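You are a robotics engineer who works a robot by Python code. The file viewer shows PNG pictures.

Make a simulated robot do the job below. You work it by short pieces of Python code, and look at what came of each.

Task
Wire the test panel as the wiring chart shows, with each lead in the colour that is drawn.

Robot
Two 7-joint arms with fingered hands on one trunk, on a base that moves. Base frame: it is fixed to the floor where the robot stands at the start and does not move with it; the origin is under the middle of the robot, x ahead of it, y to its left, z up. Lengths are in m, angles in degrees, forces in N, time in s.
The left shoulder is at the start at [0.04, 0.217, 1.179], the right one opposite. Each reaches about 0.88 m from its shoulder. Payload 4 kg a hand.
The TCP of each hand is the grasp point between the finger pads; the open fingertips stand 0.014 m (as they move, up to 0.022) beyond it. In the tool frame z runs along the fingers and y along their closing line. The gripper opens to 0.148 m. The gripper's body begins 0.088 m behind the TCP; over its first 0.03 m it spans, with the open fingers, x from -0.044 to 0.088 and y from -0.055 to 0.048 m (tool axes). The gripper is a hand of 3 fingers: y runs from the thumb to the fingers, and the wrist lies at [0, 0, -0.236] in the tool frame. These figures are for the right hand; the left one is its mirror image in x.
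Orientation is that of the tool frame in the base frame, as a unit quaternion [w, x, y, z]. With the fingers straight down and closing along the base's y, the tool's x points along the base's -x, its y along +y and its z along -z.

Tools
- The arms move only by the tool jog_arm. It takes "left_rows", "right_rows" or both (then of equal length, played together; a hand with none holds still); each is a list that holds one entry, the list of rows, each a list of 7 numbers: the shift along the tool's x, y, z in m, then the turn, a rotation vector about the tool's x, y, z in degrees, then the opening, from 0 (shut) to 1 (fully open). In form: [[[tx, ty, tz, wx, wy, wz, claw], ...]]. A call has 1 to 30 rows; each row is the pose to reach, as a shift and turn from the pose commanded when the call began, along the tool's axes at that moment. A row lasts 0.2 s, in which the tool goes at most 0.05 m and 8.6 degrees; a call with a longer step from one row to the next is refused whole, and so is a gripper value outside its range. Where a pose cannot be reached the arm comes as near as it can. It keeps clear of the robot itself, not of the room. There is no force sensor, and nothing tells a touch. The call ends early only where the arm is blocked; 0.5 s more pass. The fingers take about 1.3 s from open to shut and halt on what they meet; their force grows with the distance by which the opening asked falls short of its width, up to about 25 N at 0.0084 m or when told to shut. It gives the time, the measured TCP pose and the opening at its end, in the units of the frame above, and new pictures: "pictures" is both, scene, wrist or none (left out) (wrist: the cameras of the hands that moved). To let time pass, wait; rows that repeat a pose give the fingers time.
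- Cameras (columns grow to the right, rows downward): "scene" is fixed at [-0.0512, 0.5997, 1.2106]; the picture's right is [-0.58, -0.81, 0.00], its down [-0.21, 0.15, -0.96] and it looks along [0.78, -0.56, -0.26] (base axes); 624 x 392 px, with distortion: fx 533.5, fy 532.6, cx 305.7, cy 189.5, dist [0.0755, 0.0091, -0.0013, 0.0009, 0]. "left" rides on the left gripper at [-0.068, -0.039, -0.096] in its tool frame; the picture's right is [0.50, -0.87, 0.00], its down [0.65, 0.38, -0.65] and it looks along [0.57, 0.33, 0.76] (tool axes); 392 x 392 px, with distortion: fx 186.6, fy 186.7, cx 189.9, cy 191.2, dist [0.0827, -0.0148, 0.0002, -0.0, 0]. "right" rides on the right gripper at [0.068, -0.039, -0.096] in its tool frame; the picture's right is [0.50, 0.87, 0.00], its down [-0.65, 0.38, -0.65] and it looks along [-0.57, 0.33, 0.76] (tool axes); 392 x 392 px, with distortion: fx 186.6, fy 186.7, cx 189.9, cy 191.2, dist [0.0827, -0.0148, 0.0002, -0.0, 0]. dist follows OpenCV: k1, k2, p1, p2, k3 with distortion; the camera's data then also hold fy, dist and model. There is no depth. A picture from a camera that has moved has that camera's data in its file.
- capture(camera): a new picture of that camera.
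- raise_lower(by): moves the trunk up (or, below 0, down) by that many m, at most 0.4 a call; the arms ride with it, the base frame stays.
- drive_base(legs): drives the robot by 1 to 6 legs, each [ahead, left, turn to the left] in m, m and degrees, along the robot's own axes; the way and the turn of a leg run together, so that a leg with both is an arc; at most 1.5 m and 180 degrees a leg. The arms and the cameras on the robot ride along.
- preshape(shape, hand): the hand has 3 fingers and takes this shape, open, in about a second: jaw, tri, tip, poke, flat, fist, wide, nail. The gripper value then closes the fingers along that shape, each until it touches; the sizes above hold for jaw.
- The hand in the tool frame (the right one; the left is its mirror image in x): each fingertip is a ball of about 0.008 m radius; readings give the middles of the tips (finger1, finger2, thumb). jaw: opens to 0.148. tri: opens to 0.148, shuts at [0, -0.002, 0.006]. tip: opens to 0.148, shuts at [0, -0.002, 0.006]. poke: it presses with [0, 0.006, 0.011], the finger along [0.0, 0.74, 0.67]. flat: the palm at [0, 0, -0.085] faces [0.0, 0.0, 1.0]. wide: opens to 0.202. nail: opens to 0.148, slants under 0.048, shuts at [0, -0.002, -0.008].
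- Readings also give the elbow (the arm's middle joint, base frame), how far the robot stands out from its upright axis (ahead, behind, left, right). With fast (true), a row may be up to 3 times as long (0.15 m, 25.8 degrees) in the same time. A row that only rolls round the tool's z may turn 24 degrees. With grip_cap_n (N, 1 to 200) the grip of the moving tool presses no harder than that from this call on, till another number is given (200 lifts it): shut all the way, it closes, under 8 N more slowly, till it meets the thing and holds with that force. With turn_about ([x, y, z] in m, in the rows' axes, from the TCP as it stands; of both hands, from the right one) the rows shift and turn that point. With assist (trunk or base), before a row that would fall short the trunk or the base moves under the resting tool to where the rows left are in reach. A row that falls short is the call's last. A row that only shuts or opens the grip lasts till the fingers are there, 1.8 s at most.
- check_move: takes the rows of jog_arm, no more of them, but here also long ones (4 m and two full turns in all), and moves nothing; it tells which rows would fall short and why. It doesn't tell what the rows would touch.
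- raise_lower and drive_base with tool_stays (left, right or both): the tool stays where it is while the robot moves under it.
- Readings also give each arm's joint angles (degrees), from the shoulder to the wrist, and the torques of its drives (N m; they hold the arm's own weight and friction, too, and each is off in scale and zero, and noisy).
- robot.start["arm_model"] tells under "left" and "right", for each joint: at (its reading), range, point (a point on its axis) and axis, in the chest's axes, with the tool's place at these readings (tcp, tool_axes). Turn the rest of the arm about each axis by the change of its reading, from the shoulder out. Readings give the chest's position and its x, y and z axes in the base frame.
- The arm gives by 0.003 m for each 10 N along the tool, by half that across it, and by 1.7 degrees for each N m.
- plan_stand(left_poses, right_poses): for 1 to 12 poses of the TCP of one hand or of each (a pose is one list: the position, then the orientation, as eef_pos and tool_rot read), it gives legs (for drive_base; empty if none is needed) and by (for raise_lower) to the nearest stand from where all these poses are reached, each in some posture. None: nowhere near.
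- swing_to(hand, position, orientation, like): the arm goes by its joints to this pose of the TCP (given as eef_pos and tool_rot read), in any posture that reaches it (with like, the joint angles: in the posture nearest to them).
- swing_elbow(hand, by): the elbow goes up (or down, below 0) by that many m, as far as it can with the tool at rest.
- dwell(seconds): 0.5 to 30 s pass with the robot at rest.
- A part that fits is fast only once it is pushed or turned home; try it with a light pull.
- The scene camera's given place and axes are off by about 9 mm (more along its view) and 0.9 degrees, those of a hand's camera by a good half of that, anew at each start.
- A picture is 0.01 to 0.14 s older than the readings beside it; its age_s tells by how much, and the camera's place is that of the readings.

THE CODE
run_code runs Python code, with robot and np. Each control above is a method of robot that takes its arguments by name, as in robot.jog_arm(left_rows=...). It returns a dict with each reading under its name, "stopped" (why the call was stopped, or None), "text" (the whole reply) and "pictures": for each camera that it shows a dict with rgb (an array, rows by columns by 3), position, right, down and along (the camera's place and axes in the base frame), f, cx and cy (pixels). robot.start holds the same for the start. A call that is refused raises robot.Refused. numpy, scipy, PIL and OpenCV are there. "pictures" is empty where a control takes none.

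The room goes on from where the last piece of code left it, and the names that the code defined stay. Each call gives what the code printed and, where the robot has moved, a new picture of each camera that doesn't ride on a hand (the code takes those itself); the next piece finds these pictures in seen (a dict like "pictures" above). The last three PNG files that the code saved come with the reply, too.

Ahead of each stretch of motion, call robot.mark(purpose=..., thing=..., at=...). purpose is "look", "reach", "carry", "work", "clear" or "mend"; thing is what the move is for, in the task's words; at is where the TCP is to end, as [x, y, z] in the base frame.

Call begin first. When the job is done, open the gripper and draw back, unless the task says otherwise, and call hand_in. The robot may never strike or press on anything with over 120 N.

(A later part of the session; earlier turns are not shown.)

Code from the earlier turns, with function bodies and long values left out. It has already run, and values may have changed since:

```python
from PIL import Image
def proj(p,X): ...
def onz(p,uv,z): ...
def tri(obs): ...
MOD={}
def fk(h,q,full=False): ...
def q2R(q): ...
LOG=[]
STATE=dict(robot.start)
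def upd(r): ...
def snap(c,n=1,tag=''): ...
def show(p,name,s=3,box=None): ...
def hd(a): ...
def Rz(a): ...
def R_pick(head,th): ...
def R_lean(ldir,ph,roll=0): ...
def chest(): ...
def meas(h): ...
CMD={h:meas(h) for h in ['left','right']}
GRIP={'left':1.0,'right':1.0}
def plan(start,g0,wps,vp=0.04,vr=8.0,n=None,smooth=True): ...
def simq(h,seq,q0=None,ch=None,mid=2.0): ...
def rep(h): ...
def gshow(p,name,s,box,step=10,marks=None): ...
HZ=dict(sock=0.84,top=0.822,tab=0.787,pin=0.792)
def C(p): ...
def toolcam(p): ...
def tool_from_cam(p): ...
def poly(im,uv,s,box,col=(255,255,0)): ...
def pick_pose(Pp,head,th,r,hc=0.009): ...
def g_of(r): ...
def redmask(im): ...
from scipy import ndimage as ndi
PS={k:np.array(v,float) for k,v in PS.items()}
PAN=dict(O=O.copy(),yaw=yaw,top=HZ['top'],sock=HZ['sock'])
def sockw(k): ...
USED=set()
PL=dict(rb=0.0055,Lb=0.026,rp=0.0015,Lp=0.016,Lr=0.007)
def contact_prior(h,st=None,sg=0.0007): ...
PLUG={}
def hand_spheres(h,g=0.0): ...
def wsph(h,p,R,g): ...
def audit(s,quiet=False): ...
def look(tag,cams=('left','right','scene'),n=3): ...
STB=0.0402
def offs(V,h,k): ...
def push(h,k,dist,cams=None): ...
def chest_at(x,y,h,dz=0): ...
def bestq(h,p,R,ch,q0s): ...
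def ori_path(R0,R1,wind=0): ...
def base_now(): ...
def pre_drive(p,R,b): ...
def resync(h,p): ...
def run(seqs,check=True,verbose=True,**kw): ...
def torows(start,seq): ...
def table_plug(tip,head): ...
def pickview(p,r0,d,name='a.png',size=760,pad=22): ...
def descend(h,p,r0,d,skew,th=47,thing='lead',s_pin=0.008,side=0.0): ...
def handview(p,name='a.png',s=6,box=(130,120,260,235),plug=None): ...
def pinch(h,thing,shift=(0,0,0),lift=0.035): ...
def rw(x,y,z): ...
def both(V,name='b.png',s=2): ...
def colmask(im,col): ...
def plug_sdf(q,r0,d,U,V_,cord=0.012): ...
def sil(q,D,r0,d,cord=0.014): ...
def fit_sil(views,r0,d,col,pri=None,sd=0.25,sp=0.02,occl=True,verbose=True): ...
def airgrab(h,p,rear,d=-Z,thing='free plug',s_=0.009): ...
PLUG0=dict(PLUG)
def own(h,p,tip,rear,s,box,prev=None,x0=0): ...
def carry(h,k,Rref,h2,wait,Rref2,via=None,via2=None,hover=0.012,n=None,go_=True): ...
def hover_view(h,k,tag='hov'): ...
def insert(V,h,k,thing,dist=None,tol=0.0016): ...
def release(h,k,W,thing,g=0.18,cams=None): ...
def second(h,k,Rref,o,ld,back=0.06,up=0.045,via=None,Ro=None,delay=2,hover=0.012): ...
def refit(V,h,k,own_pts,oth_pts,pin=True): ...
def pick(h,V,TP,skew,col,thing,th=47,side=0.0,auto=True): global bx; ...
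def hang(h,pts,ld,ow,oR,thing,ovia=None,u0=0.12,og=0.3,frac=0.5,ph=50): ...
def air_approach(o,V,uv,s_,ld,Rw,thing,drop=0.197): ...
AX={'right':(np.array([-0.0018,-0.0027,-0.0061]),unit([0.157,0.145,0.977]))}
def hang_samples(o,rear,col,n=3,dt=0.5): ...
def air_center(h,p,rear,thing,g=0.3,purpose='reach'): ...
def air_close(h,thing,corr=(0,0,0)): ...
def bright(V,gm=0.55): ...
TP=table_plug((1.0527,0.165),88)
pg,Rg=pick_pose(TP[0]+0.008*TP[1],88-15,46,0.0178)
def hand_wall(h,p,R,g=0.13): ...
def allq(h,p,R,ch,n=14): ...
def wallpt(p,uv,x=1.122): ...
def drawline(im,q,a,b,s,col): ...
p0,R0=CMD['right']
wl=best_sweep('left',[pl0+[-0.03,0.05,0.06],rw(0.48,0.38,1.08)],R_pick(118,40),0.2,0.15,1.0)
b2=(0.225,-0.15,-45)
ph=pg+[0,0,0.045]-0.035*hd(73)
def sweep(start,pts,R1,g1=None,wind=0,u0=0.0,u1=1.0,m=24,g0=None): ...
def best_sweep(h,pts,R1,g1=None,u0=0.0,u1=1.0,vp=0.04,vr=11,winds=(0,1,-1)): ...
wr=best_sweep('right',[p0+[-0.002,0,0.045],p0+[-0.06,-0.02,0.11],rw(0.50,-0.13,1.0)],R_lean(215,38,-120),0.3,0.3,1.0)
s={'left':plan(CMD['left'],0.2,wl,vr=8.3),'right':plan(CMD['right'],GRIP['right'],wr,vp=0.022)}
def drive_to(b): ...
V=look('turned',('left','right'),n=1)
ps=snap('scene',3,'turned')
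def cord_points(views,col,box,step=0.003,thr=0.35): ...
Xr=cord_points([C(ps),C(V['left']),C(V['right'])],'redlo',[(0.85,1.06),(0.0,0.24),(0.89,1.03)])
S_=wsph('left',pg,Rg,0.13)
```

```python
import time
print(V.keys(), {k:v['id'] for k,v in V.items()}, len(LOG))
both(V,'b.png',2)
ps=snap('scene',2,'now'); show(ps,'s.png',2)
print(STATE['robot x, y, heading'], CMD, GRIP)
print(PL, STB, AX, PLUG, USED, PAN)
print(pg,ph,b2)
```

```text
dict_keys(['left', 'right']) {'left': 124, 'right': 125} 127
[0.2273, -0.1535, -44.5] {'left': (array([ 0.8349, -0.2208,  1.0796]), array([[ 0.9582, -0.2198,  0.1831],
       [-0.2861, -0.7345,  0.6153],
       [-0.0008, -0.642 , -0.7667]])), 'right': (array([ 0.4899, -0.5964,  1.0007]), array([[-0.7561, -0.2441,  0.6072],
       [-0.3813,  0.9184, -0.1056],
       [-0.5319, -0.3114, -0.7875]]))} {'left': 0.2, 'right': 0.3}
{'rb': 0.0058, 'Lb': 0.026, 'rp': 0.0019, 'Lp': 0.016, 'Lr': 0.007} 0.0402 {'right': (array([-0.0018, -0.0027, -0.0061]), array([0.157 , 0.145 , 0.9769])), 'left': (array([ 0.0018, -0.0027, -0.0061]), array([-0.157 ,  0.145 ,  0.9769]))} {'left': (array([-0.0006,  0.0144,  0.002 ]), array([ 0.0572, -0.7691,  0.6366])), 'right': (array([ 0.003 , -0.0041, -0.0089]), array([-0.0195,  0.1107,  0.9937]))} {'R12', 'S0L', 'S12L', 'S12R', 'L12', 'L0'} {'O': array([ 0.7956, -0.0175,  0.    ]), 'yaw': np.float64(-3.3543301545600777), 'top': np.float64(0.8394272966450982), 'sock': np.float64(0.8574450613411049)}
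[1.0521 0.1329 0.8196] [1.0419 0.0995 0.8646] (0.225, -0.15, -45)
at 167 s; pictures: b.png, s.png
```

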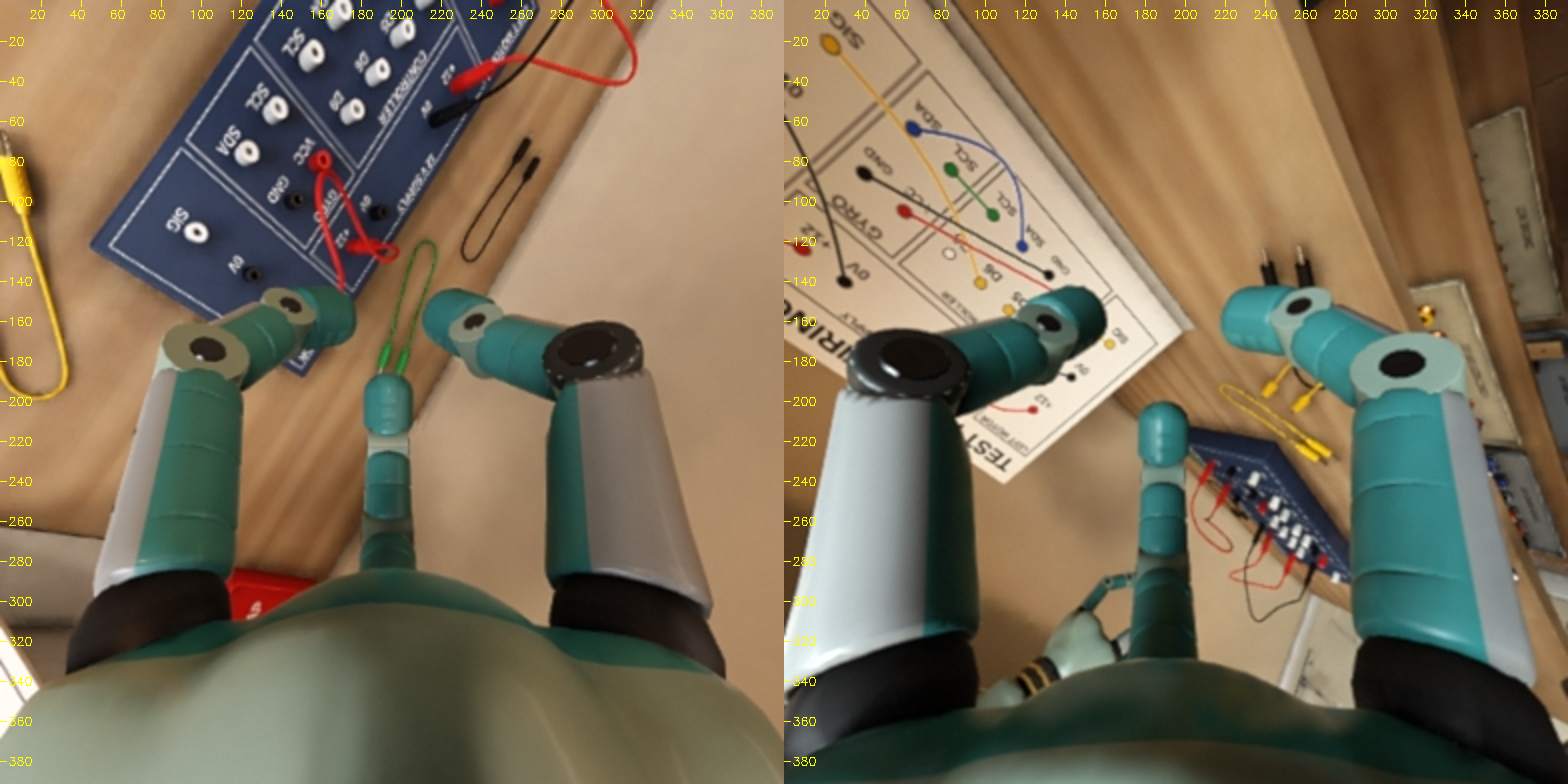

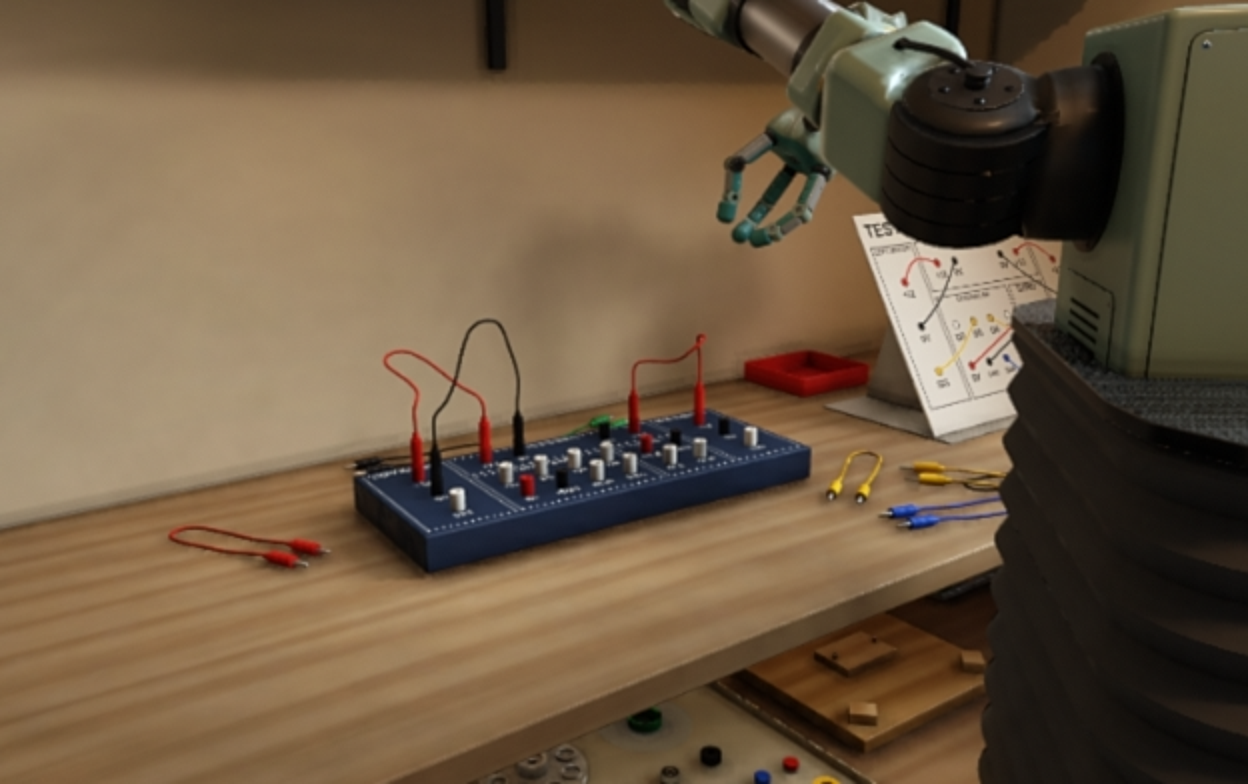

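```python
views=[C(LOG[124]),C(LOG[125]),C(ps)]
X=cord_points(views,'redlo',[(0.8,1.06),(-0.28,0.22),(0.88,1.05)],step=0.004,thr=0.2)
print(len(X)); 
for lo,hi in [(-0.3,-0.05),(-0.05,0.3)]:
    Y=X[(X[:,1]>lo)&(X[:,1]<hi)]; print(Y[::max(len(Y)//25,1)].round(3).tolist())
print({k:sockw(k).round(3).tolist() for k in PS})
```

```text
65
[[0.888, -0.12, 0.88], [0.888, -0.12, 0.884], [0.888, -0.116, 0.88], [0.888, -0.116, 0.884], [0.892, -0.124, 0.88], [0.892, -0.12, 0.88], [0.892, -0.12, 0.884], [0.892, -0.12, 0.888], [0.892, -0.116, 0.88], [0.892, -0.116, 0.884], [0.896, -0.124, 0.88], [0.896, -0.124, 0.884], [0.896, -0.12, 0.88], [0.896, -0.12, 0.884], [0.896, -0.12, 0.888], [0.896, -0.12, 0.892], [0.896, -0.116, 0.88], [0.896, -0.116, 0.884], [0.896, -0.116, 0.888], [0.896, -0.116, 0.892], [0.9, -0.128, 0.88], [0.9, -0.124, 0.88], [0.9, -0.124, 0.884], [0.9, -0.124, 0.888], [0.9, -0.12, 0.88], [0.9, -0.12, 0.884], [0.9, -0.12, 0.888], [0.9, -0.12, 0.892], [0.9, -0.116, 0.88], [0.9, -0.116, 0.884], [0.9, -0.116, 0.888], [0.9, -0.116, 0.892], [0.9, -0.112, 0.88], [0.9, -0.112, 0.884], [0.904, -0.124, 0.88], [0.904, -0.12, 0.88], [0.904, -0.12, 0.884], [0.904, -0.12, 0.888], [0.904, -0.116, 0.88], [0.904, -0.116, 0.884], [0.904, -0.116, 0.888], [0.908, -0.12, 0.88], [0.908, -0.116, 0.88]]
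[[0.904, 0.068, 0.88], [0.904, 0.068, 0.884], [0.908, 0.064, 0.88], [0.908, 0.068, 0.88], [0.908, 0.068, 0.884], [0.908, 0.068, 0.888], [0.908, 0.072, 0.88], [0.908, 0.072, 0.884], [0.908, 0.072, 0.888], [0.908, 0.076, 0.88], [0.912, 0.064, 0.88], [0.912, 0.068, 0.88], [0.912, 0.068, 0.884], [0.912, 0.068, 0.888], [0.912, 0.072, 0.88], [0.912, 0.072, 0.884], [0.912, 0.072, 0.888], [0.912, 0.076, 0.88], [0.912, 0.076, 0.884], [0.916, 0.068, 0.88], [0.916, 0.072, 0.88], [0.916, 0.072, 0.884]]
{'L12': [0.902, 0.155, 0.857], 'L0': [0.854, 0.158, 0.857], 'Lsig': [0.806, 0.161, 0.857], 'R12': [0.881, -0.201, 0.857], 'R0': [0.833, -0.198, 0.857], 'Rsig': [0.785, -0.196, 0.857], 'S12L': [0.912, 0.071, 0.857], 'S0L': [0.91, 0.031, 0.857], 'S0R': [0.903, -0.079, 0.857], 'S12R': [0.901, -0.119, 0.857], 'D3': [0.845, 0.085, 0.857], 'D5': [0.842, 0.045, 0.857], 'D6': [0.84, 0.005, 0.857], 'D9': [0.838, -0.035, 0.857], '5V': [0.8, 0.088, 0.857], 'GND': [0.797, 0.048, 0.857], 'SDA': [0.795, 0.008, 0.857], 'SCL': [0.793, -0.032, 0.857], 'gV': [0.835, -0.086, 0.857], 'gG': [0.832, -0.126, 0.857], 'gSCL': [0.79, -0.083, 0.857], 'gSDA': [0.787, -0.123, 0.857]}
at 167 s; pictures: none, as the robot has not moved
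```

```python
def dens(P_,step=0.006):
    P_=np.array(P_,float); L_=np.r_[0,np.cumsum(np.linalg.norm(np.diff(P_,axis=0),axis=1))]; u=np.arange(0,L_[-1],step)
    return np.array([np.interp(u,L_,P_[:,i]) for i in range(3)]).T
CORD={'redL':dens([(0.912,0.071,0.89),(0.912,0.071,0.91),(0.94,0.085,0.93),(0.98,0.11,0.94),(1.008,0.136,0.943),(0.98,0.155,0.95),(0.93,0.157,0.94),(0.902,0.155,0.92),(0.902,0.155,0.89)]),
 'blkL':dens([(0.854,0.158,0.89),(0.856,0.155,0.93),(0.87,0.12,0.99),(0.885,0.085,1.005),(0.9,0.05,0.98),(0.91,0.031,0.93),(0.91,0.031,0.89)]),
 'redR':dens([(0.901,-0.119,0.89),(0.9,-0.12,0.93),(0.88,-0.16,0.96),(0.86,-0.17,1.0),(0.875,-0.19,0.97),(0.881,-0.201,0.93),(0.881,-0.201,0.89)])}
def arm_sph(h,q,ch=None):
    cp,cR=ch or chest(); p,R,pts,ax=fk(h,q,True); W_=cp+pts@cR.T; wr=cp+cR@(p-0.236*R[:,2]); el=W_[3]
    return np.array([[*(wr+(el-wr)*f),0.045] for f in np.linspace(0,1,8)])
def cord_clear(h,seq,q0=None,ch=None):
    Q,w=simq(h,seq,q0,ch); out={}
    for i,(x,q) in enumerate(zip(seq,Q)):
        S_=np.r_[wsph(h,*x),arm_sph(h,q,ch)]
        for k,P_ in CORD.items():
            D=np.linalg.norm(S_[:,None,:3]-P_[None],axis=2)-S_[:,3:4]; j=np.unravel_index(D.argmin(),D.shape)[0]
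            if k not in out or D.min()<out[k][0]: out[k]=(round(float(D.min()),3),i,int(j))
    print(h,'cords',out); return out
for c in ('left','right'): resync(c,V[c])
print(len(hand_spheres('left')))
for th,sk in [(46,-15),(46,-10),(50,-12),(50,-8),(42,-12)]:
    pg_,Rg_=pick_pose(TP[0]+0.008*TP[1],88+sk,th,0.0178,0.009)
    print(th,sk,pg_,hand_wall('left',pg_,Rg_))
    cord_clear('left',[(pg_,Rg_,0.13)]*3,[87,60,-122,53,-143,98,90])
im=gshow(V['left'],None,3,(100,0,392,200))
for k,P_ in CORD.items(): poly(im,proj(C(V['left']),P_),3,np.array((100,0,392,200)))
im2=gshow(ps,None,4,(160,130,380,280))
for k,P_ in CORD.items(): poly(im2,proj(C(ps),P_),4,np.array((160,130,380,280)))
Image.fromarray(np.hstack([im,im2])).save('a.png')
```

```text
33
46 -15 [1.0521 0.1329 0.8196] (np.float64(0.031), {'tab': 0.0013, 'wall': 0.0244, 'panel': 0.0377})
left cords {'redL': (-0.005, 2, 31), 'blkL': (0.03, 2, 36), 'redR': (0.097, 0, 34)}
46 -10 [1.0519 0.133  0.8196] (np.float64(0.027), {'tab': 0.0013, 'wall': 0.0195, 'panel': 0.0409})
left cords {'redL': (-0.004, 2, 31), 'blkL': (0.037, 2, 36), 'redR': (0.095, 0, 35)}
50 -12 [1.0518 0.1323 0.8198] (np.float64(0.029), {'tab': 0.0012, 'wall': 0.0218, 'panel': 0.0393})
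left cords {'redL': (-0.001, 2, 31), 'blkL': (0.036, 0, 36), 'redR': (0.083, 0, 34)}
50 -8 [1.0517 0.1323 0.8198] (np.float64(0.025), {'tab': 0.0012, 'wall': 0.0179, 'panel': 0.0421})
left cords {'redL': (0.002, 0, 31), 'blkL': (0.046, 2, 36), 'redR': (0.074, 2, 35)}
42 -12 [1.0522 0.1337 0.8195] (np.float64(0.028), {'tab': 0.0014, 'wall': 0.021, 'panel': 0.0399})
left cords {'redL': (-0.007, 2, 31), 'blkL': (0.033, 0, 36), 'redR': (0.112, 0, 34)}
at 167 s; pictures: a.png
```

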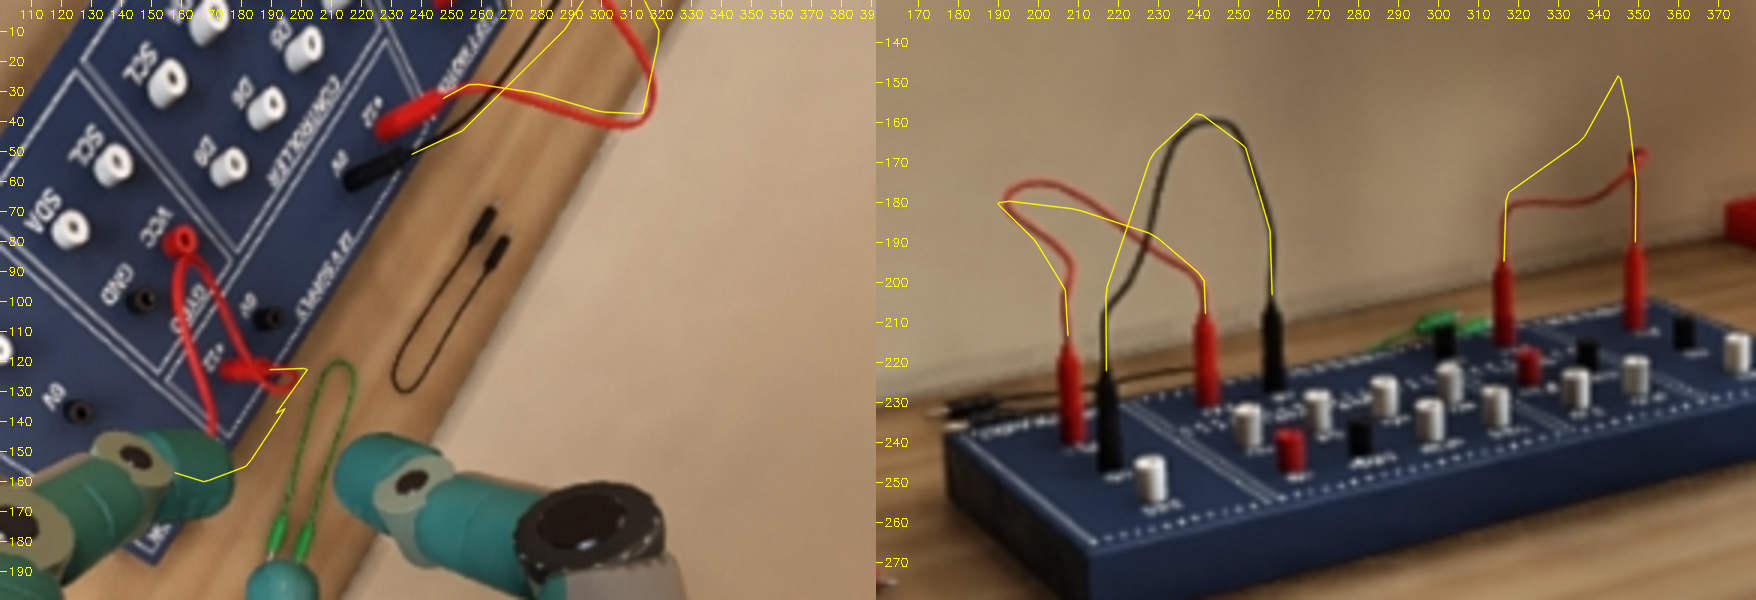

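```python
print(tri([(C(V['left']),(163,85)),(C(ps),(350,168))]))
print(tri([(C(V['left']),(196,127)),(C(ps),(318,181))]))
print(tri([(C(V['left']),(315,35)),(C(ps),(193,177))]))
```

```text
(array([ 0.8107, -0.1408,  0.9664]), [array([-1.5,  0.1]), array([-0.7, -0.4])])
(array([ 0.9023, -0.1269,  0.9201]), [array([ 1.3, -0.2]), array([0.8, 0.5])])
(array([1.0048, 0.1356, 0.9481]), [array([ 1.1, -0.3]), array([0.4, 0.6])])
at 167 s; pictures: none, as the robot has not moved
```

```python
CORD['redR']=dens([(0.901,-0.119,0.89),(0.902,-0.125,0.92),(0.87,-0.128,0.935),(0.83,-0.13,0.95),(0.811,-0.141,0.966),(0.83,-0.17,0.965),(0.865,-0.195,0.945),(0.881,-0.201,0.92),(0.881,-0.201,0.89)])
pg,Rg=pick_pose(TP[0]+0.008*TP[1],88-10,49,0.0178,0.009)
ph=pg-0.055*hd(84)+[0,0,0.030]
w=sweep(CMD['left'],[[0.955,-0.135,1.03],[1.025,-0.02,0.91],ph],Rg,g_of(0.0178)+0.02,0,0.0,0.8,g0=GRIP['left'])
s={'left':plan(CMD['left'],GRIP['left'],w,vp=0.032)}
audit(s); cord_clear('left',s['left']); print(ph, [hand_wall('left',*x[:2])[0] for x in s['left']])
print(robot.check_move(left_rows=[torows(CMD['left'],s['left'])])['text'][:300])
```

```text
rows 16 hand-hand 0.353 at 0 tcp sep max 0.888
  left env (0.0249, 'wall', 15) ik 0.0 [  82.   51. -125.   39. -137.   98.   90.]
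left cords {'redL': (0.035, 15, 31), 'blkL': (0.038, 14, 31), 'redR': (0.057, 8, 15)}
[1.0461 0.0778 0.8497] [np.float64(0.24), np.float64(0.215), np.float64(0.191), np.float64(0.167), np.float64(0.143), np.float64(0.124), np.float64(0.11), np.float64(0.098), np.float64(0.085), np.float64(0.073), np.float64(0.061), np.float64(0.052), np.float64(0.046), np.float64(0.04), np.float64(0.035), np.float64(0.033)]
every row is in reach
left fingertips at the last pose, as now bent (base frame): [[1.027, 0.078, 0.837], [1.064, 0.071, 0.837], [1.05, 0.096, 0.862]]
at 167 s; pictures: scene
```

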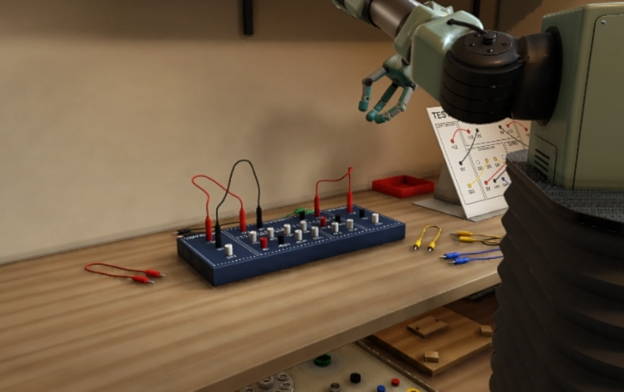

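```python
robot.mark(purpose='reach',thing='black lead',at=list(pg))
run(s)
V=look('prepick',('left',),n=3)
pickview(V['left'],*TP)
```

```text
left t 171.8 pos [1.0476 0.0775 0.8495] err mm [ 1.5 -0.3 -0.2] deg [-0.2  0.1  0.2] gap 0.0229 
   q [82.5, 51.5, -123.3, 39.7, -138.1, 98.8, 90.3] tips [[-0.0168, 0.0103, 0.0061], [0.0168, 0.0103, 0.0062], [0.0, -0.0198, 0.0064]]
lock 128 left lines 1 socks [] med 0.04 dp [ 0.3 -0.  -0.1] [-0.   -0.01 -0.  ]
   cam pose - CMD [ 1.2  0.5 -0.2]
9 (153, 82, 237, 166)
at 172 s; pictures: scene, a.png
```

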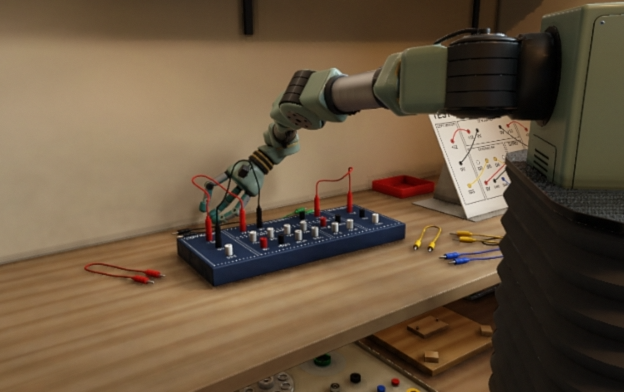

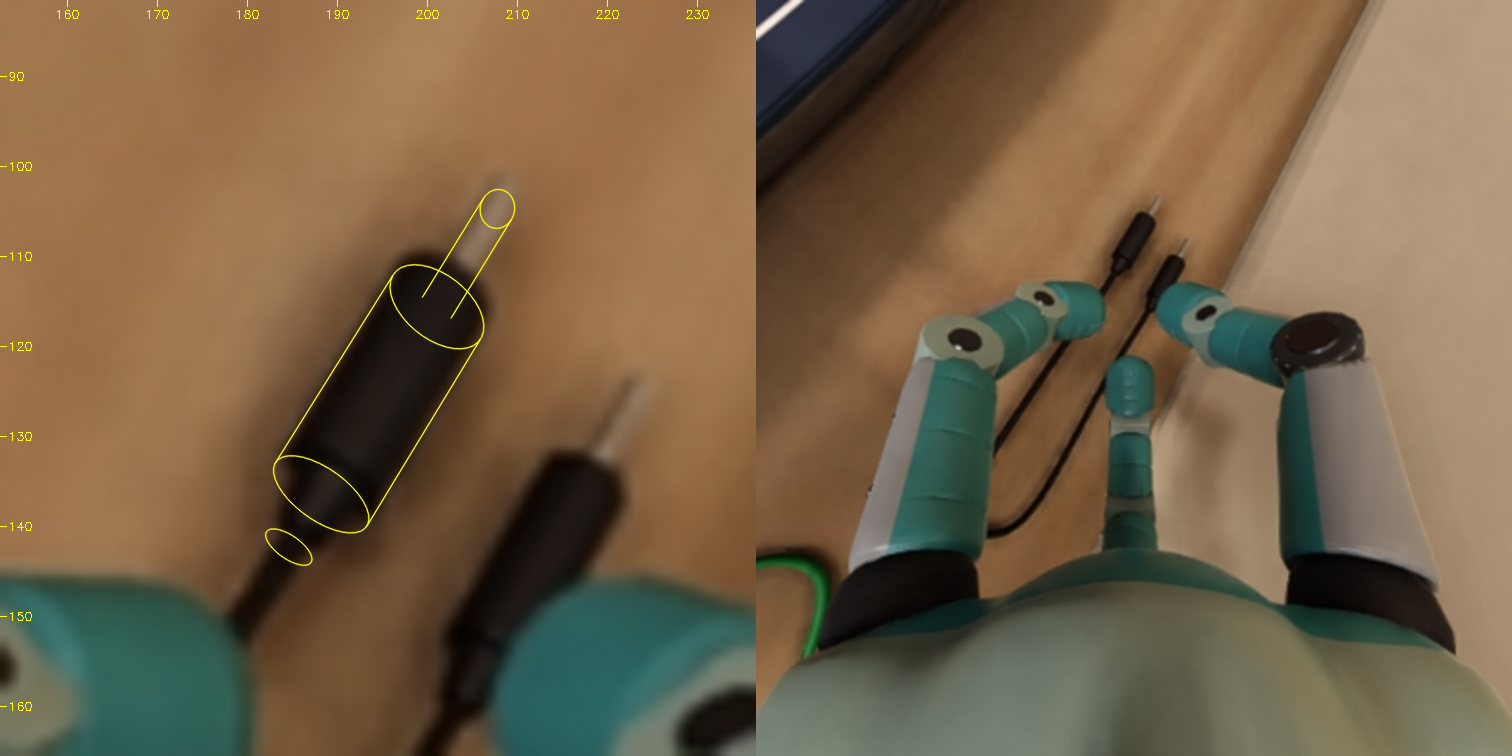

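```python
q=C(V['left']); a=onz(q,np.array([209.6,101.2]),HZ['pin'])[0]; b=onz(q,np.array([184.3,142.2]),HZ['pin'])[0]; print(a,b,np.degrees(np.arctan2(*(a-b)[1::-1])))
print(onz(q,np.array([[224.5,122.5],[204.5,157]]),HZ['pin']))
TP=table_plug((1.0527,0.166),88.3)
W=descend('left',V['left'],TP[0],TP[1],-10,th=49,thing='black lead',side=0.0005)
t,R=tool_from_cam(W['left']); im=handview(W['left'],None,6,plug=(R.T@(TP[0]-t),R.T@TP[1]))
Image.fromarray(np.hstack([im,np.array(Image.fromarray(W['left']['rgb']).resize((im.shape[0],)*2))])).save('a.png'); rep('left')
```

```text
[1.0526 0.1675 0.8054] [1.0507 0.1159 0.8054] 87.9890945502381
[[1.0823 0.1678 0.8054]
 [1.0807 0.1207 0.8054]]
lock 129 left lines 0 socks [] med None dp [0. 0. 0.] [0. 0. 0.]
   cam pose - CMD [ 0.2 -0.7  0.8]
plug rear in tool (by pose) [ 1.5 17.   3.4] [[-0.0149, 0.009, 0.0061], [0.015, 0.0079, 0.0063], [-0.0009, -0.0181, 0.0054]]
left t 173.8 pos [1.0514 0.1329 0.8201] err mm [-0.1 -0.6  0.4] deg [ 0.2  0.  -0.3] gap 0.0199 
   q [74.9, 53.0, -119.7, 31.9, -134.7, 89.8, 89.4] tips [[-0.0149, 0.009, 0.0061], [0.015, 0.0079, 0.0063], [-0.0009, -0.0181, 0.0054]]
at 174 s; pictures: scene, a.png
```

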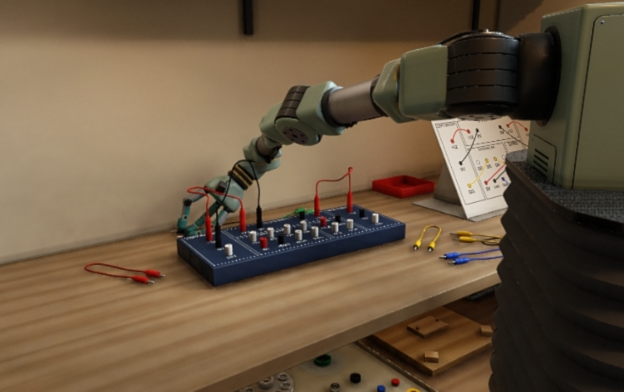

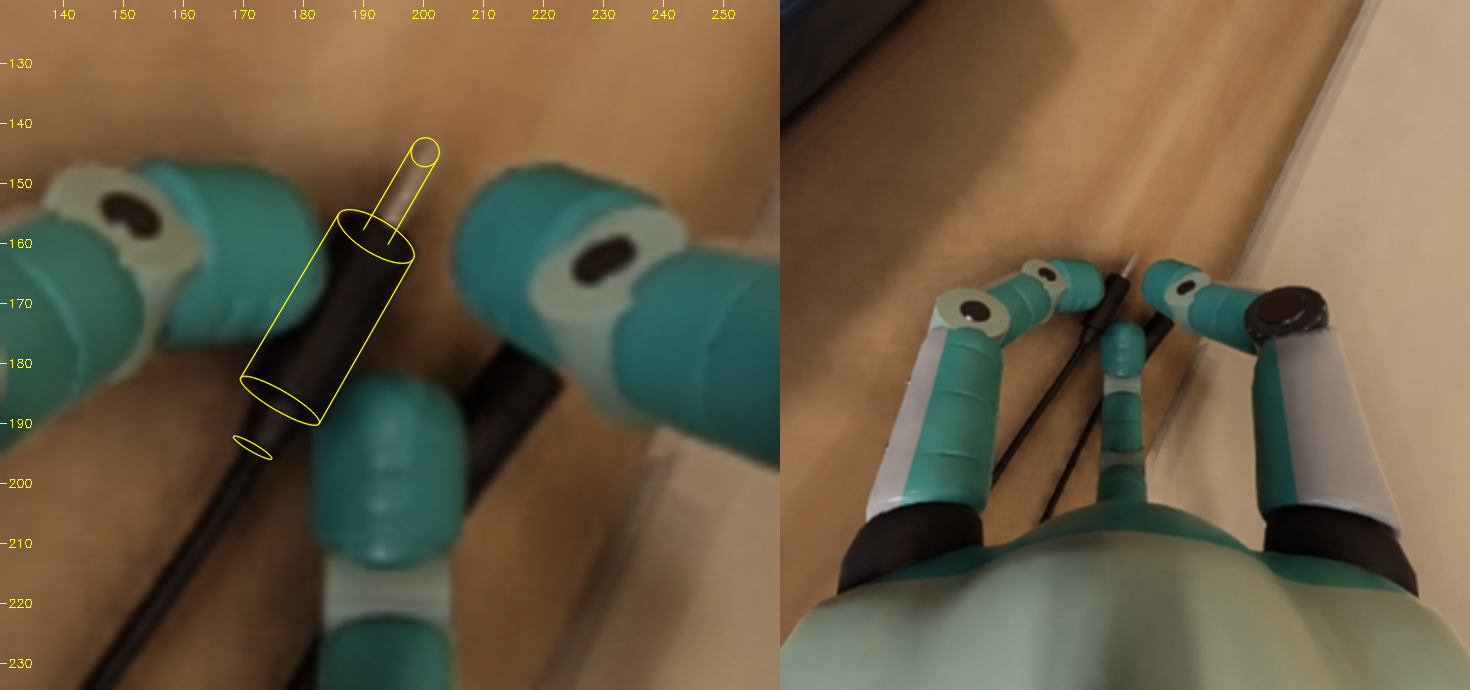

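```python
p2=pinch('left','black lead')
PLUG['left']=fit_sil([toolcam(p2)],*PLUG0['left'],'black',pri=contact_prior('left'),sp=0.002,sd=0.06)
bx=(160,135,230,210)
im1=handview(p2,None,8,bx,PLUG['left']); im2=handview(bright({'l':p2})['l'],None,8,bx,PLUG0['left'])
Image.fromarray(np.hstack([im1,im2])).save('a.png'); print(PLUG0)
```

```text
[[-0.0099, 0.0019, 0.0032], [0.0098, 0.001, 0.0031], [0.0001, -0.004, 0.0001]] 0.0143
sil fit rear [-0.0016  0.0227 -0.0115] d [ 0.038 -0.676  0.736]
{'left': (array([-0.0002,  0.0132,  0.001 ]), array([-0.0128, -0.7753,  0.6315])), 'right': (array([-0.0011, -0.0031, -0.0062]), array([0.1493, 0.1467, 0.9779]))}
at 175 s; pictures: scene, a.png
```

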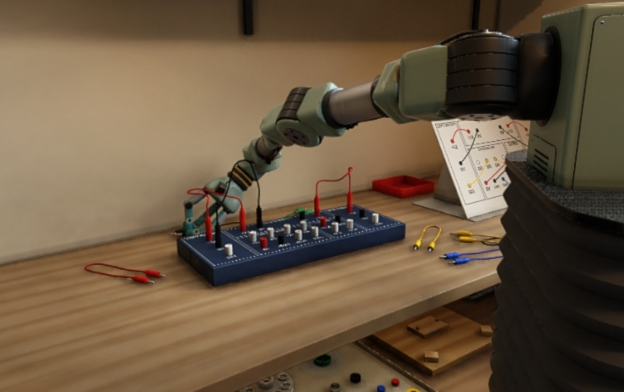

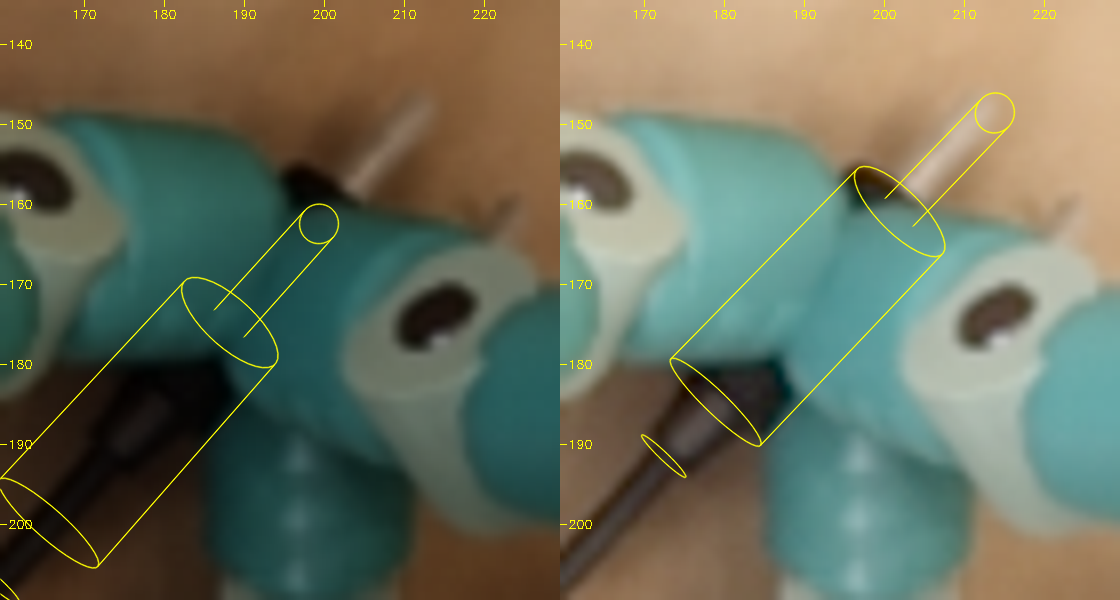

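```python
own('left',p2,(983,112),(715,403),8,bx,prev=PLUG0['left'],x0=560)
hb=base_now()[1]; print(MOD['left']['rg'].T)
pH=rw(0.50,0.16,1.13); print(pH)
p0,R0=CMD['left']
wl=[(p0+[0,-0.012,0.012],R0,0),([1.043,0.07,0.85],R0,0),([1.03,0.01,0.93],R_pick(76,50),0),([1.01,0.0,1.10],R_pick(72,58),0),([0.96,0.0,1.19],R_pick(70,64),0),([0.80,-0.02,1.19],R_pick(66,58),0),([0.72,-0.17,1.16],R_pick(66,5),0),(pH,R_lean(110+hb,50),0)]
a=plan(CMD['left'],0,wl,vp=0.03,vr=9)
Q,e=simq('left',a); print(len(a),e); print(Q[::3].round(0))
cord_clear('left',a); audit({'left':a})
print([round(float((x[0]-0.236*x[1][:,2])[2]),2) for x in a]); print([round(float((x[0]-0.236*x[1][:,2])[0]),2) for x in a])
```

```text
rear [ 0.3 13.6  1.5] d [-0.021 -0.757  0.654] phi 49.2 tipball [ -0.5 -16.9  27.8] sd 1.1 res [ 0.1 -0.  -0.1  0.1 -0.2  0.3 -0.2  0.4  0.4  0.3  0.2  0.2]
[[ -66.  -23. -147.    2. -164. -164. -172.]
 [ 170.  147.  147.  144.  164.  164.  172.]]
[ 0.6961 -0.3898  1.13  ]
36 139.76071984249543
[[  76.   52. -120.   32. -135.   92.   89.]
 [  87.   51. -125.   45. -141.  104.   91.]
 [ 100.   50. -133.   56. -144.  115.   89.]
 [ 114.   49. -143.   65. -148.  124.   83.]
 [ 125.   49. -143.   72. -160.  139.   70.]
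 [ 141.   45. -143.   86. -160.  151.   63.]
 [ 152.   45. -143.  106. -160.  160.   67.]
 [ 156.   44. -143.  118. -152.  160.   78.]
 [ 151.   51. -132.  114. -126.  148.   96.]
 [ 134.   59. -105.  113. -110.  134.  115.]
 [ 116.   60.  -86.  110.  -99.  112.  129.]
 [  99.   60.  -75.  110.  -90.   85.  139.]]
left cords {'redL': (-0.001, 0, 31), 'blkL': (0.037, 2, 31), 'redR': (0.087, 1, 34)}
rows 36 hand-hand 0.241 at 35 tcp sep max 0.931
  left env (0.0108, 'tab', 0) ik 139.8 [ 92.  59. -71. 109. -87.  72. 141.]
[0.98, 0.99, 1.01, 1.03, 1.05, 1.07, 1.09, 1.12, 1.14, 1.17, 1.19, 1.21, 1.24, 1.26, 1.27, 1.29, 1.3, 1.3, 1.31, 1.31, 1.31, 1.33, 1.35, 1.37, 1.38, 1.39, 1.4, 1.39, 1.39, 1.38, 1.37, 1.35, 1.34, 1.31, 1.29, 1.28]
[1.02, 1.01, 1.01, 1.0, 1.0, 0.99, 0.98, 0.98, 0.97, 0.96, 0.96, 0.95, 0.94, 0.92, 0.9, 0.88, 0.86, 0.83, 0.8, 0.77, 0.74, 0.72, 0.71, 0.71, 0.71, 0.71, 0.71, 0.72, 0.72, 0.73, 0.74, 0.75, 0.76, 0.76, 0.77, 0.77]
at 175 s; pictures: none, as the robot has not moved
```

```python
wl=[(p0+[0,-0.012,0.012],R0,0),([1.043,0.07,0.85],R0,0),([1.035,0.01,0.93],R_pick(70,50),0),([1.03,-0.02,1.09],R_pick(42,58),0),([0.98,-0.03,1.19],R_pick(22,64),0),([0.83,-0.04,1.19],R_pick(18,58),0),([0.74,-0.2,1.15],R_pick(35,0),0),(pH,R_lean(110+hb,50),0)]
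a=plan(CMD['left'],0,wl,vp=0.03,vr=9)
Q,e=simq('left',a); print(len(a),e); print(Q[::3].round(0))
cord_clear('left',a); audit({'left':a})
print([round(float((x[0]-0.236*x[1][:,2])[2]),2) for x in a]); print([round(float((x[0]-0.236*x[1][:,2])[0]),2) for x in a])
```

```text
35 105.49566662607495
[[  76.   52. -120.   32. -135.   92.   89.]
 [  88.   52. -126.   48. -142.  104.   91.]
 [ 103.   54. -133.   65. -149.  112.   89.]
 [ 121.   58. -141.   84. -159.  116.   82.]
 [ 140.   61. -143.  101. -160.  118.   71.]
 [ 160.   68. -143.  119. -160.  123.   56.]
 [ 166.   68. -143.  133. -160.  139.   52.]
 [ 164.   63. -140.  136. -155.  143.   61.]
 [ 147.   59. -119.  120. -129.  137.   72.]
 [ 129.   58. -102.  107. -109.  128.   86.]
 [ 111.   59.  -84.  105.  -95.  106.  112.]
 [  94.   59.  -73.  108.  -87.   76.  137.]]
left cords {'redL': (-0.001, 0, 31), 'blkL': (0.037, 2, 31), 'redR': (0.087, 1, 34)}
rows 35 hand-hand 0.241 at 34 tcp sep max 0.931
  left env (0.0109, 'tab', 0) ik 105.5 [ 92.  59. -72. 109. -86.  71. 140.]
[0.98, 0.99, 1.01, 1.03, 1.05, 1.07, 1.1, 1.12, 1.14, 1.17, 1.19, 1.22, 1.24, 1.26, 1.28, 1.29, 1.3, 1.3, 1.31, 1.31, 1.32, 1.34, 1.36, 1.37, 1.38, 1.39, 1.39, 1.39, 1.38, 1.37, 1.35, 1.34, 1.31, 1.29, 1.28]
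[1.02, 1.01, 1.01, 1.0, 0.99, 0.98, 0.96, 0.95, 0.93, 0.91, 0.9, 0.88, 0.85, 0.83, 0.8, 0.77, 0.75, 0.72, 0.69, 0.66, 0.64, 0.65, 0.66, 0.67, 0.69, 0.71, 0.73, 0.75, 0.76, 0.77, 0.77, 0.78, 0.78, 0.77, 0.77]
at 175 s; pictures: none, as the robot has not moved
```

```python
pH=rw(0.50,0.17,1.13); print(pH)
wl=[(p0+[0,-0.012,0.012],R0,0),([1.043,0.07,0.85],R0,0),([1.04,0.01,0.94],R_pick(68,48),0),([1.045,-0.07,1.08],R_pick(45,50),0),([1.035,-0.21,1.15],R_pick(25,55),0),([0.96,-0.33,1.15],R_pick(15,50),0),([0.82,-0.37,1.14],R_pick(30,10),0),(pH,R_lean(110+hb,50),0)]
a=plan(CMD['left'],0,wl,vp=0.03,vr=9)
Q,e=simq('left',a); print(len(a),e); print(Q[::3].round(0))
cord_clear('left',a); audit({'left':a})
print([(x[0]-0.236*x[1][:,2]).round(2).tolist() for x in a[::2]])
print(robot.check_move(left_rows=[torows(CMD['left'],a[1::2])])['text'][:600])
```

```text
[ 0.7031 -0.3827  1.13  ]
36 0.004997482575421269
[[  76.   52. -120.   32. -135.   92.   89.]
 [  88.   52. -125.   48. -142.  103.   91.]
 [ 102.   54. -131.   63. -147.  110.   87.]
 [ 115.   54. -135.   74. -151.  113.   80.]
 [ 123.   51. -136.   79. -151.  112.   72.]
 [ 125.   44. -134.   80. -150.  109.   70.]
 [ 125.   38. -132.   81. -147.  107.   69.]
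 [ 125.   31. -129.   82. -141.  106.   70.]
 [ 125.   27. -122.   75. -123.  113.   68.]
 [ 122.   30. -113.   72. -108.  118.   74.]
 [ 115.   43.  -96.   84.  -98.  107.   99.]
 [ 101.   55.  -79.  100.  -88.   85.  126.]]
left cords {'redL': (-0.001, 0, 31), 'blkL': (0.038, 2, 31), 'redR': (0.087, 1, 34)}
rows 36 hand-hand 0.251 at 35 tcp sep max 0.931
  left env (0.0108, 'tab', 0) ik 0.0 [ 93.  60. -74. 108. -84.  71. 138.]
[[1.02, -0.05, 0.98], [1.01, -0.1, 1.01], [0.99, -0.13, 1.05], [0.97, -0.15, 1.1], [0.95, -0.17, 1.15], [0.93, -0.19, 1.2], [0.91, -0.21, 1.24], [0.89, -0.25, 1.26], [0.86, -0.28, 1.28], [0.84, -0.32, 1.29], [0.81, -0.35, 1.3], [0.78, -0.38, 1.31], [0.78, -0.39, 1.35], [0.78, -0.39, 1.37], [0.79, -0.36, 1.37], [0.8, -0.31, 1.36], [0.8, -0.27, 1.33], [0.78, -0.23, 1.29]]
every row is in reach
left fingertips at the last pose, as now bent (base frame): [[0.69, -0.382, 1.126], [0.708, -0.391, 1.126], [0.701, -0.381, 1.124]]
at 175 s; pictures: scene
```

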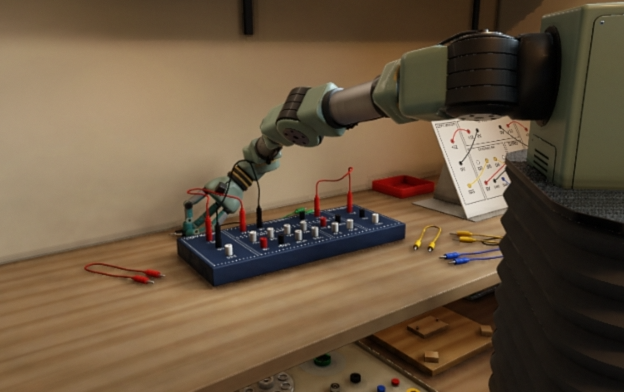

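```python
for p in LOG[20:126]:
    if p['cam']=='right' and p['tag'] not in ('hov','near','in','push','rel','swing'):
        st=p['state']; x,y,h_=st['robot x, y, heading']; f=lambda P_:(Rz(h_).T@(np.array(P_)-[x,y,0])).round(3).tolist()
        zr=Rz(h_).T@q2R(st['right_tool_rot'])[:,2]; zl=Rz(h_).T@q2R(st['left_tool_rot'])[:,2]
        print(p['id'],p['tag'],'L',f(st['left_eef_pos']),round(np.degrees(np.arctan2(-zl[1],-zl[0]))),'R',f(st['right_eef_pos']),round(np.degrees(np.arctan2(-zr[1],-zr[0]))%360),round(np.degrees(np.arccos(-zr[2]))))
```

```text
20 hang L [0.449, 0.101, 1.119] 115 R [0.497, -0.118, 0.981] 220 30
21 hang L [0.449, 0.101, 1.119] 115 R [0.497, -0.118, 0.981] 220 30
22 hang L [0.449, 0.101, 1.119] 115 R [0.497, -0.118, 0.981] 220 30
23 hang L [0.449, 0.101, 1.119] 115 R [0.497, -0.118, 0.981] 220 30
26 round L [0.45, 0.101, 1.119] 115 R [0.444, 0.04, 0.91] 215 28
28 shutR L [0.45, 0.101, 1.119] 115 R [0.445, 0.041, 0.911] 215 28
31 hov1 L [0.674, -0.111, 0.905] 131 R [0.629, -0.262, 0.93] 205 13
34 near1 L [0.675, -0.108, 0.894] 131 R [0.629, -0.262, 0.93] 205 12
36 in1 L [0.675, -0.11, 0.887] 131 R [0.628, -0.263, 0.93] 205 12
38 home1 L [0.675, -0.109, 0.877] 131 R [0.627, -0.262, 0.93] 205 12
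40 home1 L [0.674, -0.109, 0.874] 131 R [0.628, -0.261, 0.93] 205 12
42 home1 L [0.676, -0.109, 0.872] 131 R [0.627, -0.261, 0.93] 205 12
44 rel1 L [0.675, -0.11, 0.874] 131 R [0.63, -0.262, 0.93] 205 13
46 hov2 L [0.64, -0.06, 0.918] 131 R [0.659, -0.197, 0.904] 195 12
49 near2 L [0.64, -0.06, 0.918] 131 R [0.659, -0.197, 0.896] 191 12
54 rel2 L [0.639, -0.06, 0.919] 131 R [0.657, -0.197, 0.876] 192 12
56 after1 L [0.639, -0.061, 0.918] 131 R [0.598, -0.233, 0.977] 192 12
62 hang2 L [0.461, 0.098, 1.121] 105 R [0.388, -0.042, 0.956] 215 28
63 round2 L [0.461, 0.098, 1.121] 105 R [0.408, 0.059, 0.914] 215 28
64 airshut L [0.461, 0.098, 1.121] 105 R [0.422, 0.06, 0.918] 215 28
81 pre3 L [0.392, -0.243, 0.864] 110 R [0.463, -0.356, 0.999] 215 28
85 hang3 L [0.493, 0.023, 1.127] 110 R [0.439, -0.122, 0.962] 215 28
86 round L [0.493, 0.023, 1.127] 110 R [0.447, -0.016, 0.926] 216 28
87 airshut L [0.493, 0.023, 1.127] 110 R [0.46, -0.011, 0.927] 216 28
102 diag L [0.493, 0.023, 1.127] 110 R [0.469, 0.005, 0.924] 216 28
106 airshut L [0.493, 0.023, 1.127] 110 R [0.468, 0.0, 0.923] 216 38
125 turned L [0.481, 0.376, 1.079] -62 R [0.496, -0.134, 1.001] 215 38
at 175 s; pictures: none, as the robot has not moved
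```

```python
pH=rw(0.485,0.19,1.13); print(pH)
wl=[(p0+[0,-0.012,0.012],R0,0),([1.043,0.07,0.85],R0,0),([1.04,0.015,0.94],R_pick(68,48),0),([1.045,-0.03,1.10],R_pick(45,52),0),([1.035,-0.19,1.15],R_pick(25,55),0),([0.95,-0.32,1.15],R_pick(15,50),0),([0.805,-0.35,1.135],R_pick(30,12),0),(pH,R_lean(110+hb,50),0)]
a=plan(CMD['left'],0,wl,vp=0.028,vr=9)
Rw=R_lean(215+hb,38,-120); b=plan(CMD['right'],GRIP['right'],[(rw(0.43,0.045,0.965),Rw,0.3)],vp=0.025)
s={'left':a,'right':[(CMD['right'][0],CMD['right'][1],GRIP['right'])]*(len(a)-len(b))+b}
audit(s); cord_clear('left',a)
print([(x[0]-0.236*x[1][:,2]).round(2).tolist() for x in a[::2]])
robot.mark(purpose='carry',thing='black lead',at=list(pH))
run(s); time.sleep(3.3)
V=look('hang4',('left','right'),n=1); both(V)
```

```text
[ 0.7064 -0.3579  1.13  ]
rows 39 hand-hand 0.151 at 38 tcp sep max 0.932
  left env (0.0104, 'tab', 0) ik 0.0 [ 93.  64. -73. 110. -83.  72. 136.]
  right env (0.134, 'tab', 38) ik 0.7 [  90.   19.  -95.  132. -160.   96.  114.]
left cords {'redL': (-0.001, 0, 31), 'blkL': (0.038, 2, 31), 'redR': (0.087, 2, 34)}
[[1.02, -0.05, 0.98], [1.01, -0.1, 1.01], [0.99, -0.13, 1.05], [0.98, -0.15, 1.1], [0.95, -0.16, 1.15], [0.93, -0.16, 1.19], [0.91, -0.17, 1.24], [0.9, -0.2, 1.26], [0.88, -0.23, 1.27], [0.86, -0.27, 1.28], [0.83, -0.3, 1.29], [0.8, -0.33, 1.3], [0.77, -0.36, 1.3], [0.76, -0.38, 1.34], [0.76, -0.38, 1.36], [0.77, -0.36, 1.37], [0.79, -0.32, 1.37], [0.79, -0.27, 1.35], [0.79, -0.22, 1.31], [0.78, -0.19, 1.28]]
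left t 186.0 pos [ 0.7049 -0.3576  1.129 ] err mm [-1.5  0.3 -1. ] deg [ 0.2 -0.2 -0.2] gap 0.0137 
   q [80.6, 61.7, -55.8, 111.5, -91.3, 81.0, 137.1] tips [[-0.0099, 0.0019, 0.0032], [0.0098, 0.0022, 0.0032], [0.0002, -0.0033, -0.0001]]
right t 186.0 pos [ 0.5652 -0.4236  0.9654] err mm [-0.3 -0.8  0.4] deg [-0.2  0.2 -0.1] gap 0.0448 
   q [85.8, 18.9, -90.5, 132.8, -163.3, 101.6, 108.5] tips [[0.0259, 0.0153, 0.006], [-0.0261, 0.0153, 0.0063], [0.0003, -0.0303, 0.0063]]
lock 131 left lines 0 socks [] med None dp [0. 0. 0.] [0. 0. 0.]
   cam pose - CMD [-2.   1.7 -3.4]
lock 132 right lines 0 socks ['Lsig', 'D3', 'D5', 'SDA', 'gG', 'gSDA'] med 0.57 dp [-0.2  0.5  0.2] [ 0.03 -0.01  0.01]
   cam pose - CMD [-0.4 -0.8 -0.7]
at 187 s; pictures: scene, b.png
```

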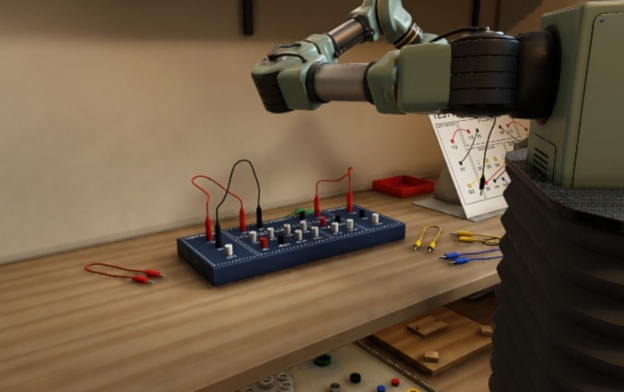

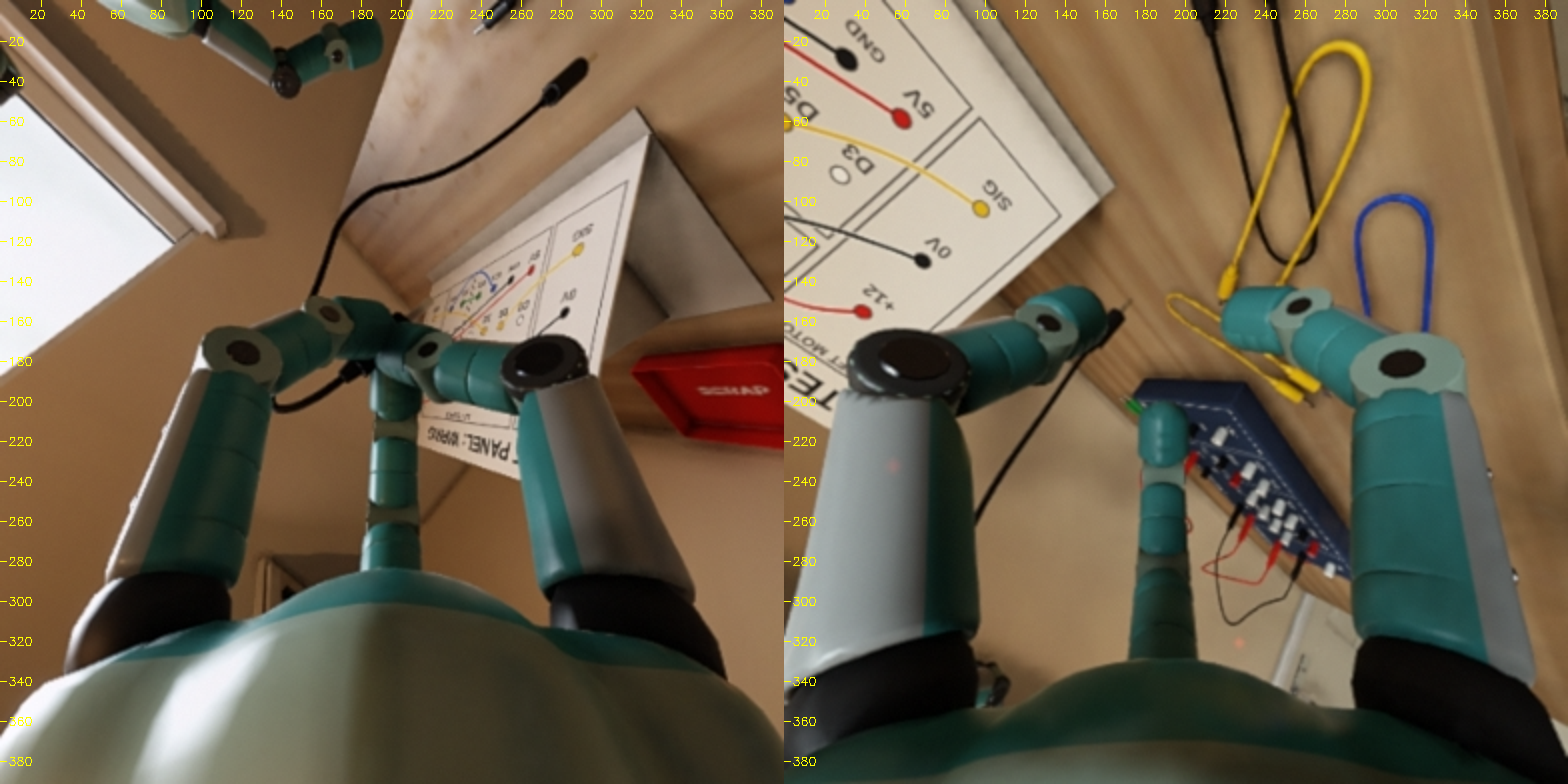

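```python
V=look('hang4',('left','right','scene'),n=1)
ims=[gshow(V['left'],None,6,(230,0,330,100)),gshow(V['right'],None,6,(120,120,220,220)),gshow(V['scene'],None,10,(455,150,515,210))]
Image.fromarray(np.hstack(ims)).save('a.png')
```

```text
lock 133 left lines 0 socks [] med None dp [0. 0. 0.] [0. 0. 0.]
   cam pose - CMD [-2.   1.7 -3.4]
lock 134 right lines 0 socks ['Lsig', 'D3', 'D5', 'SDA', 'gG', 'gSDA'] med 0.44 dp [-0.2  0.5  0.2] [ 0.03 -0.    0.02]
   cam pose - CMD [-0.4 -0.8 -0.7]
at 187 s; pictures: a.png
```

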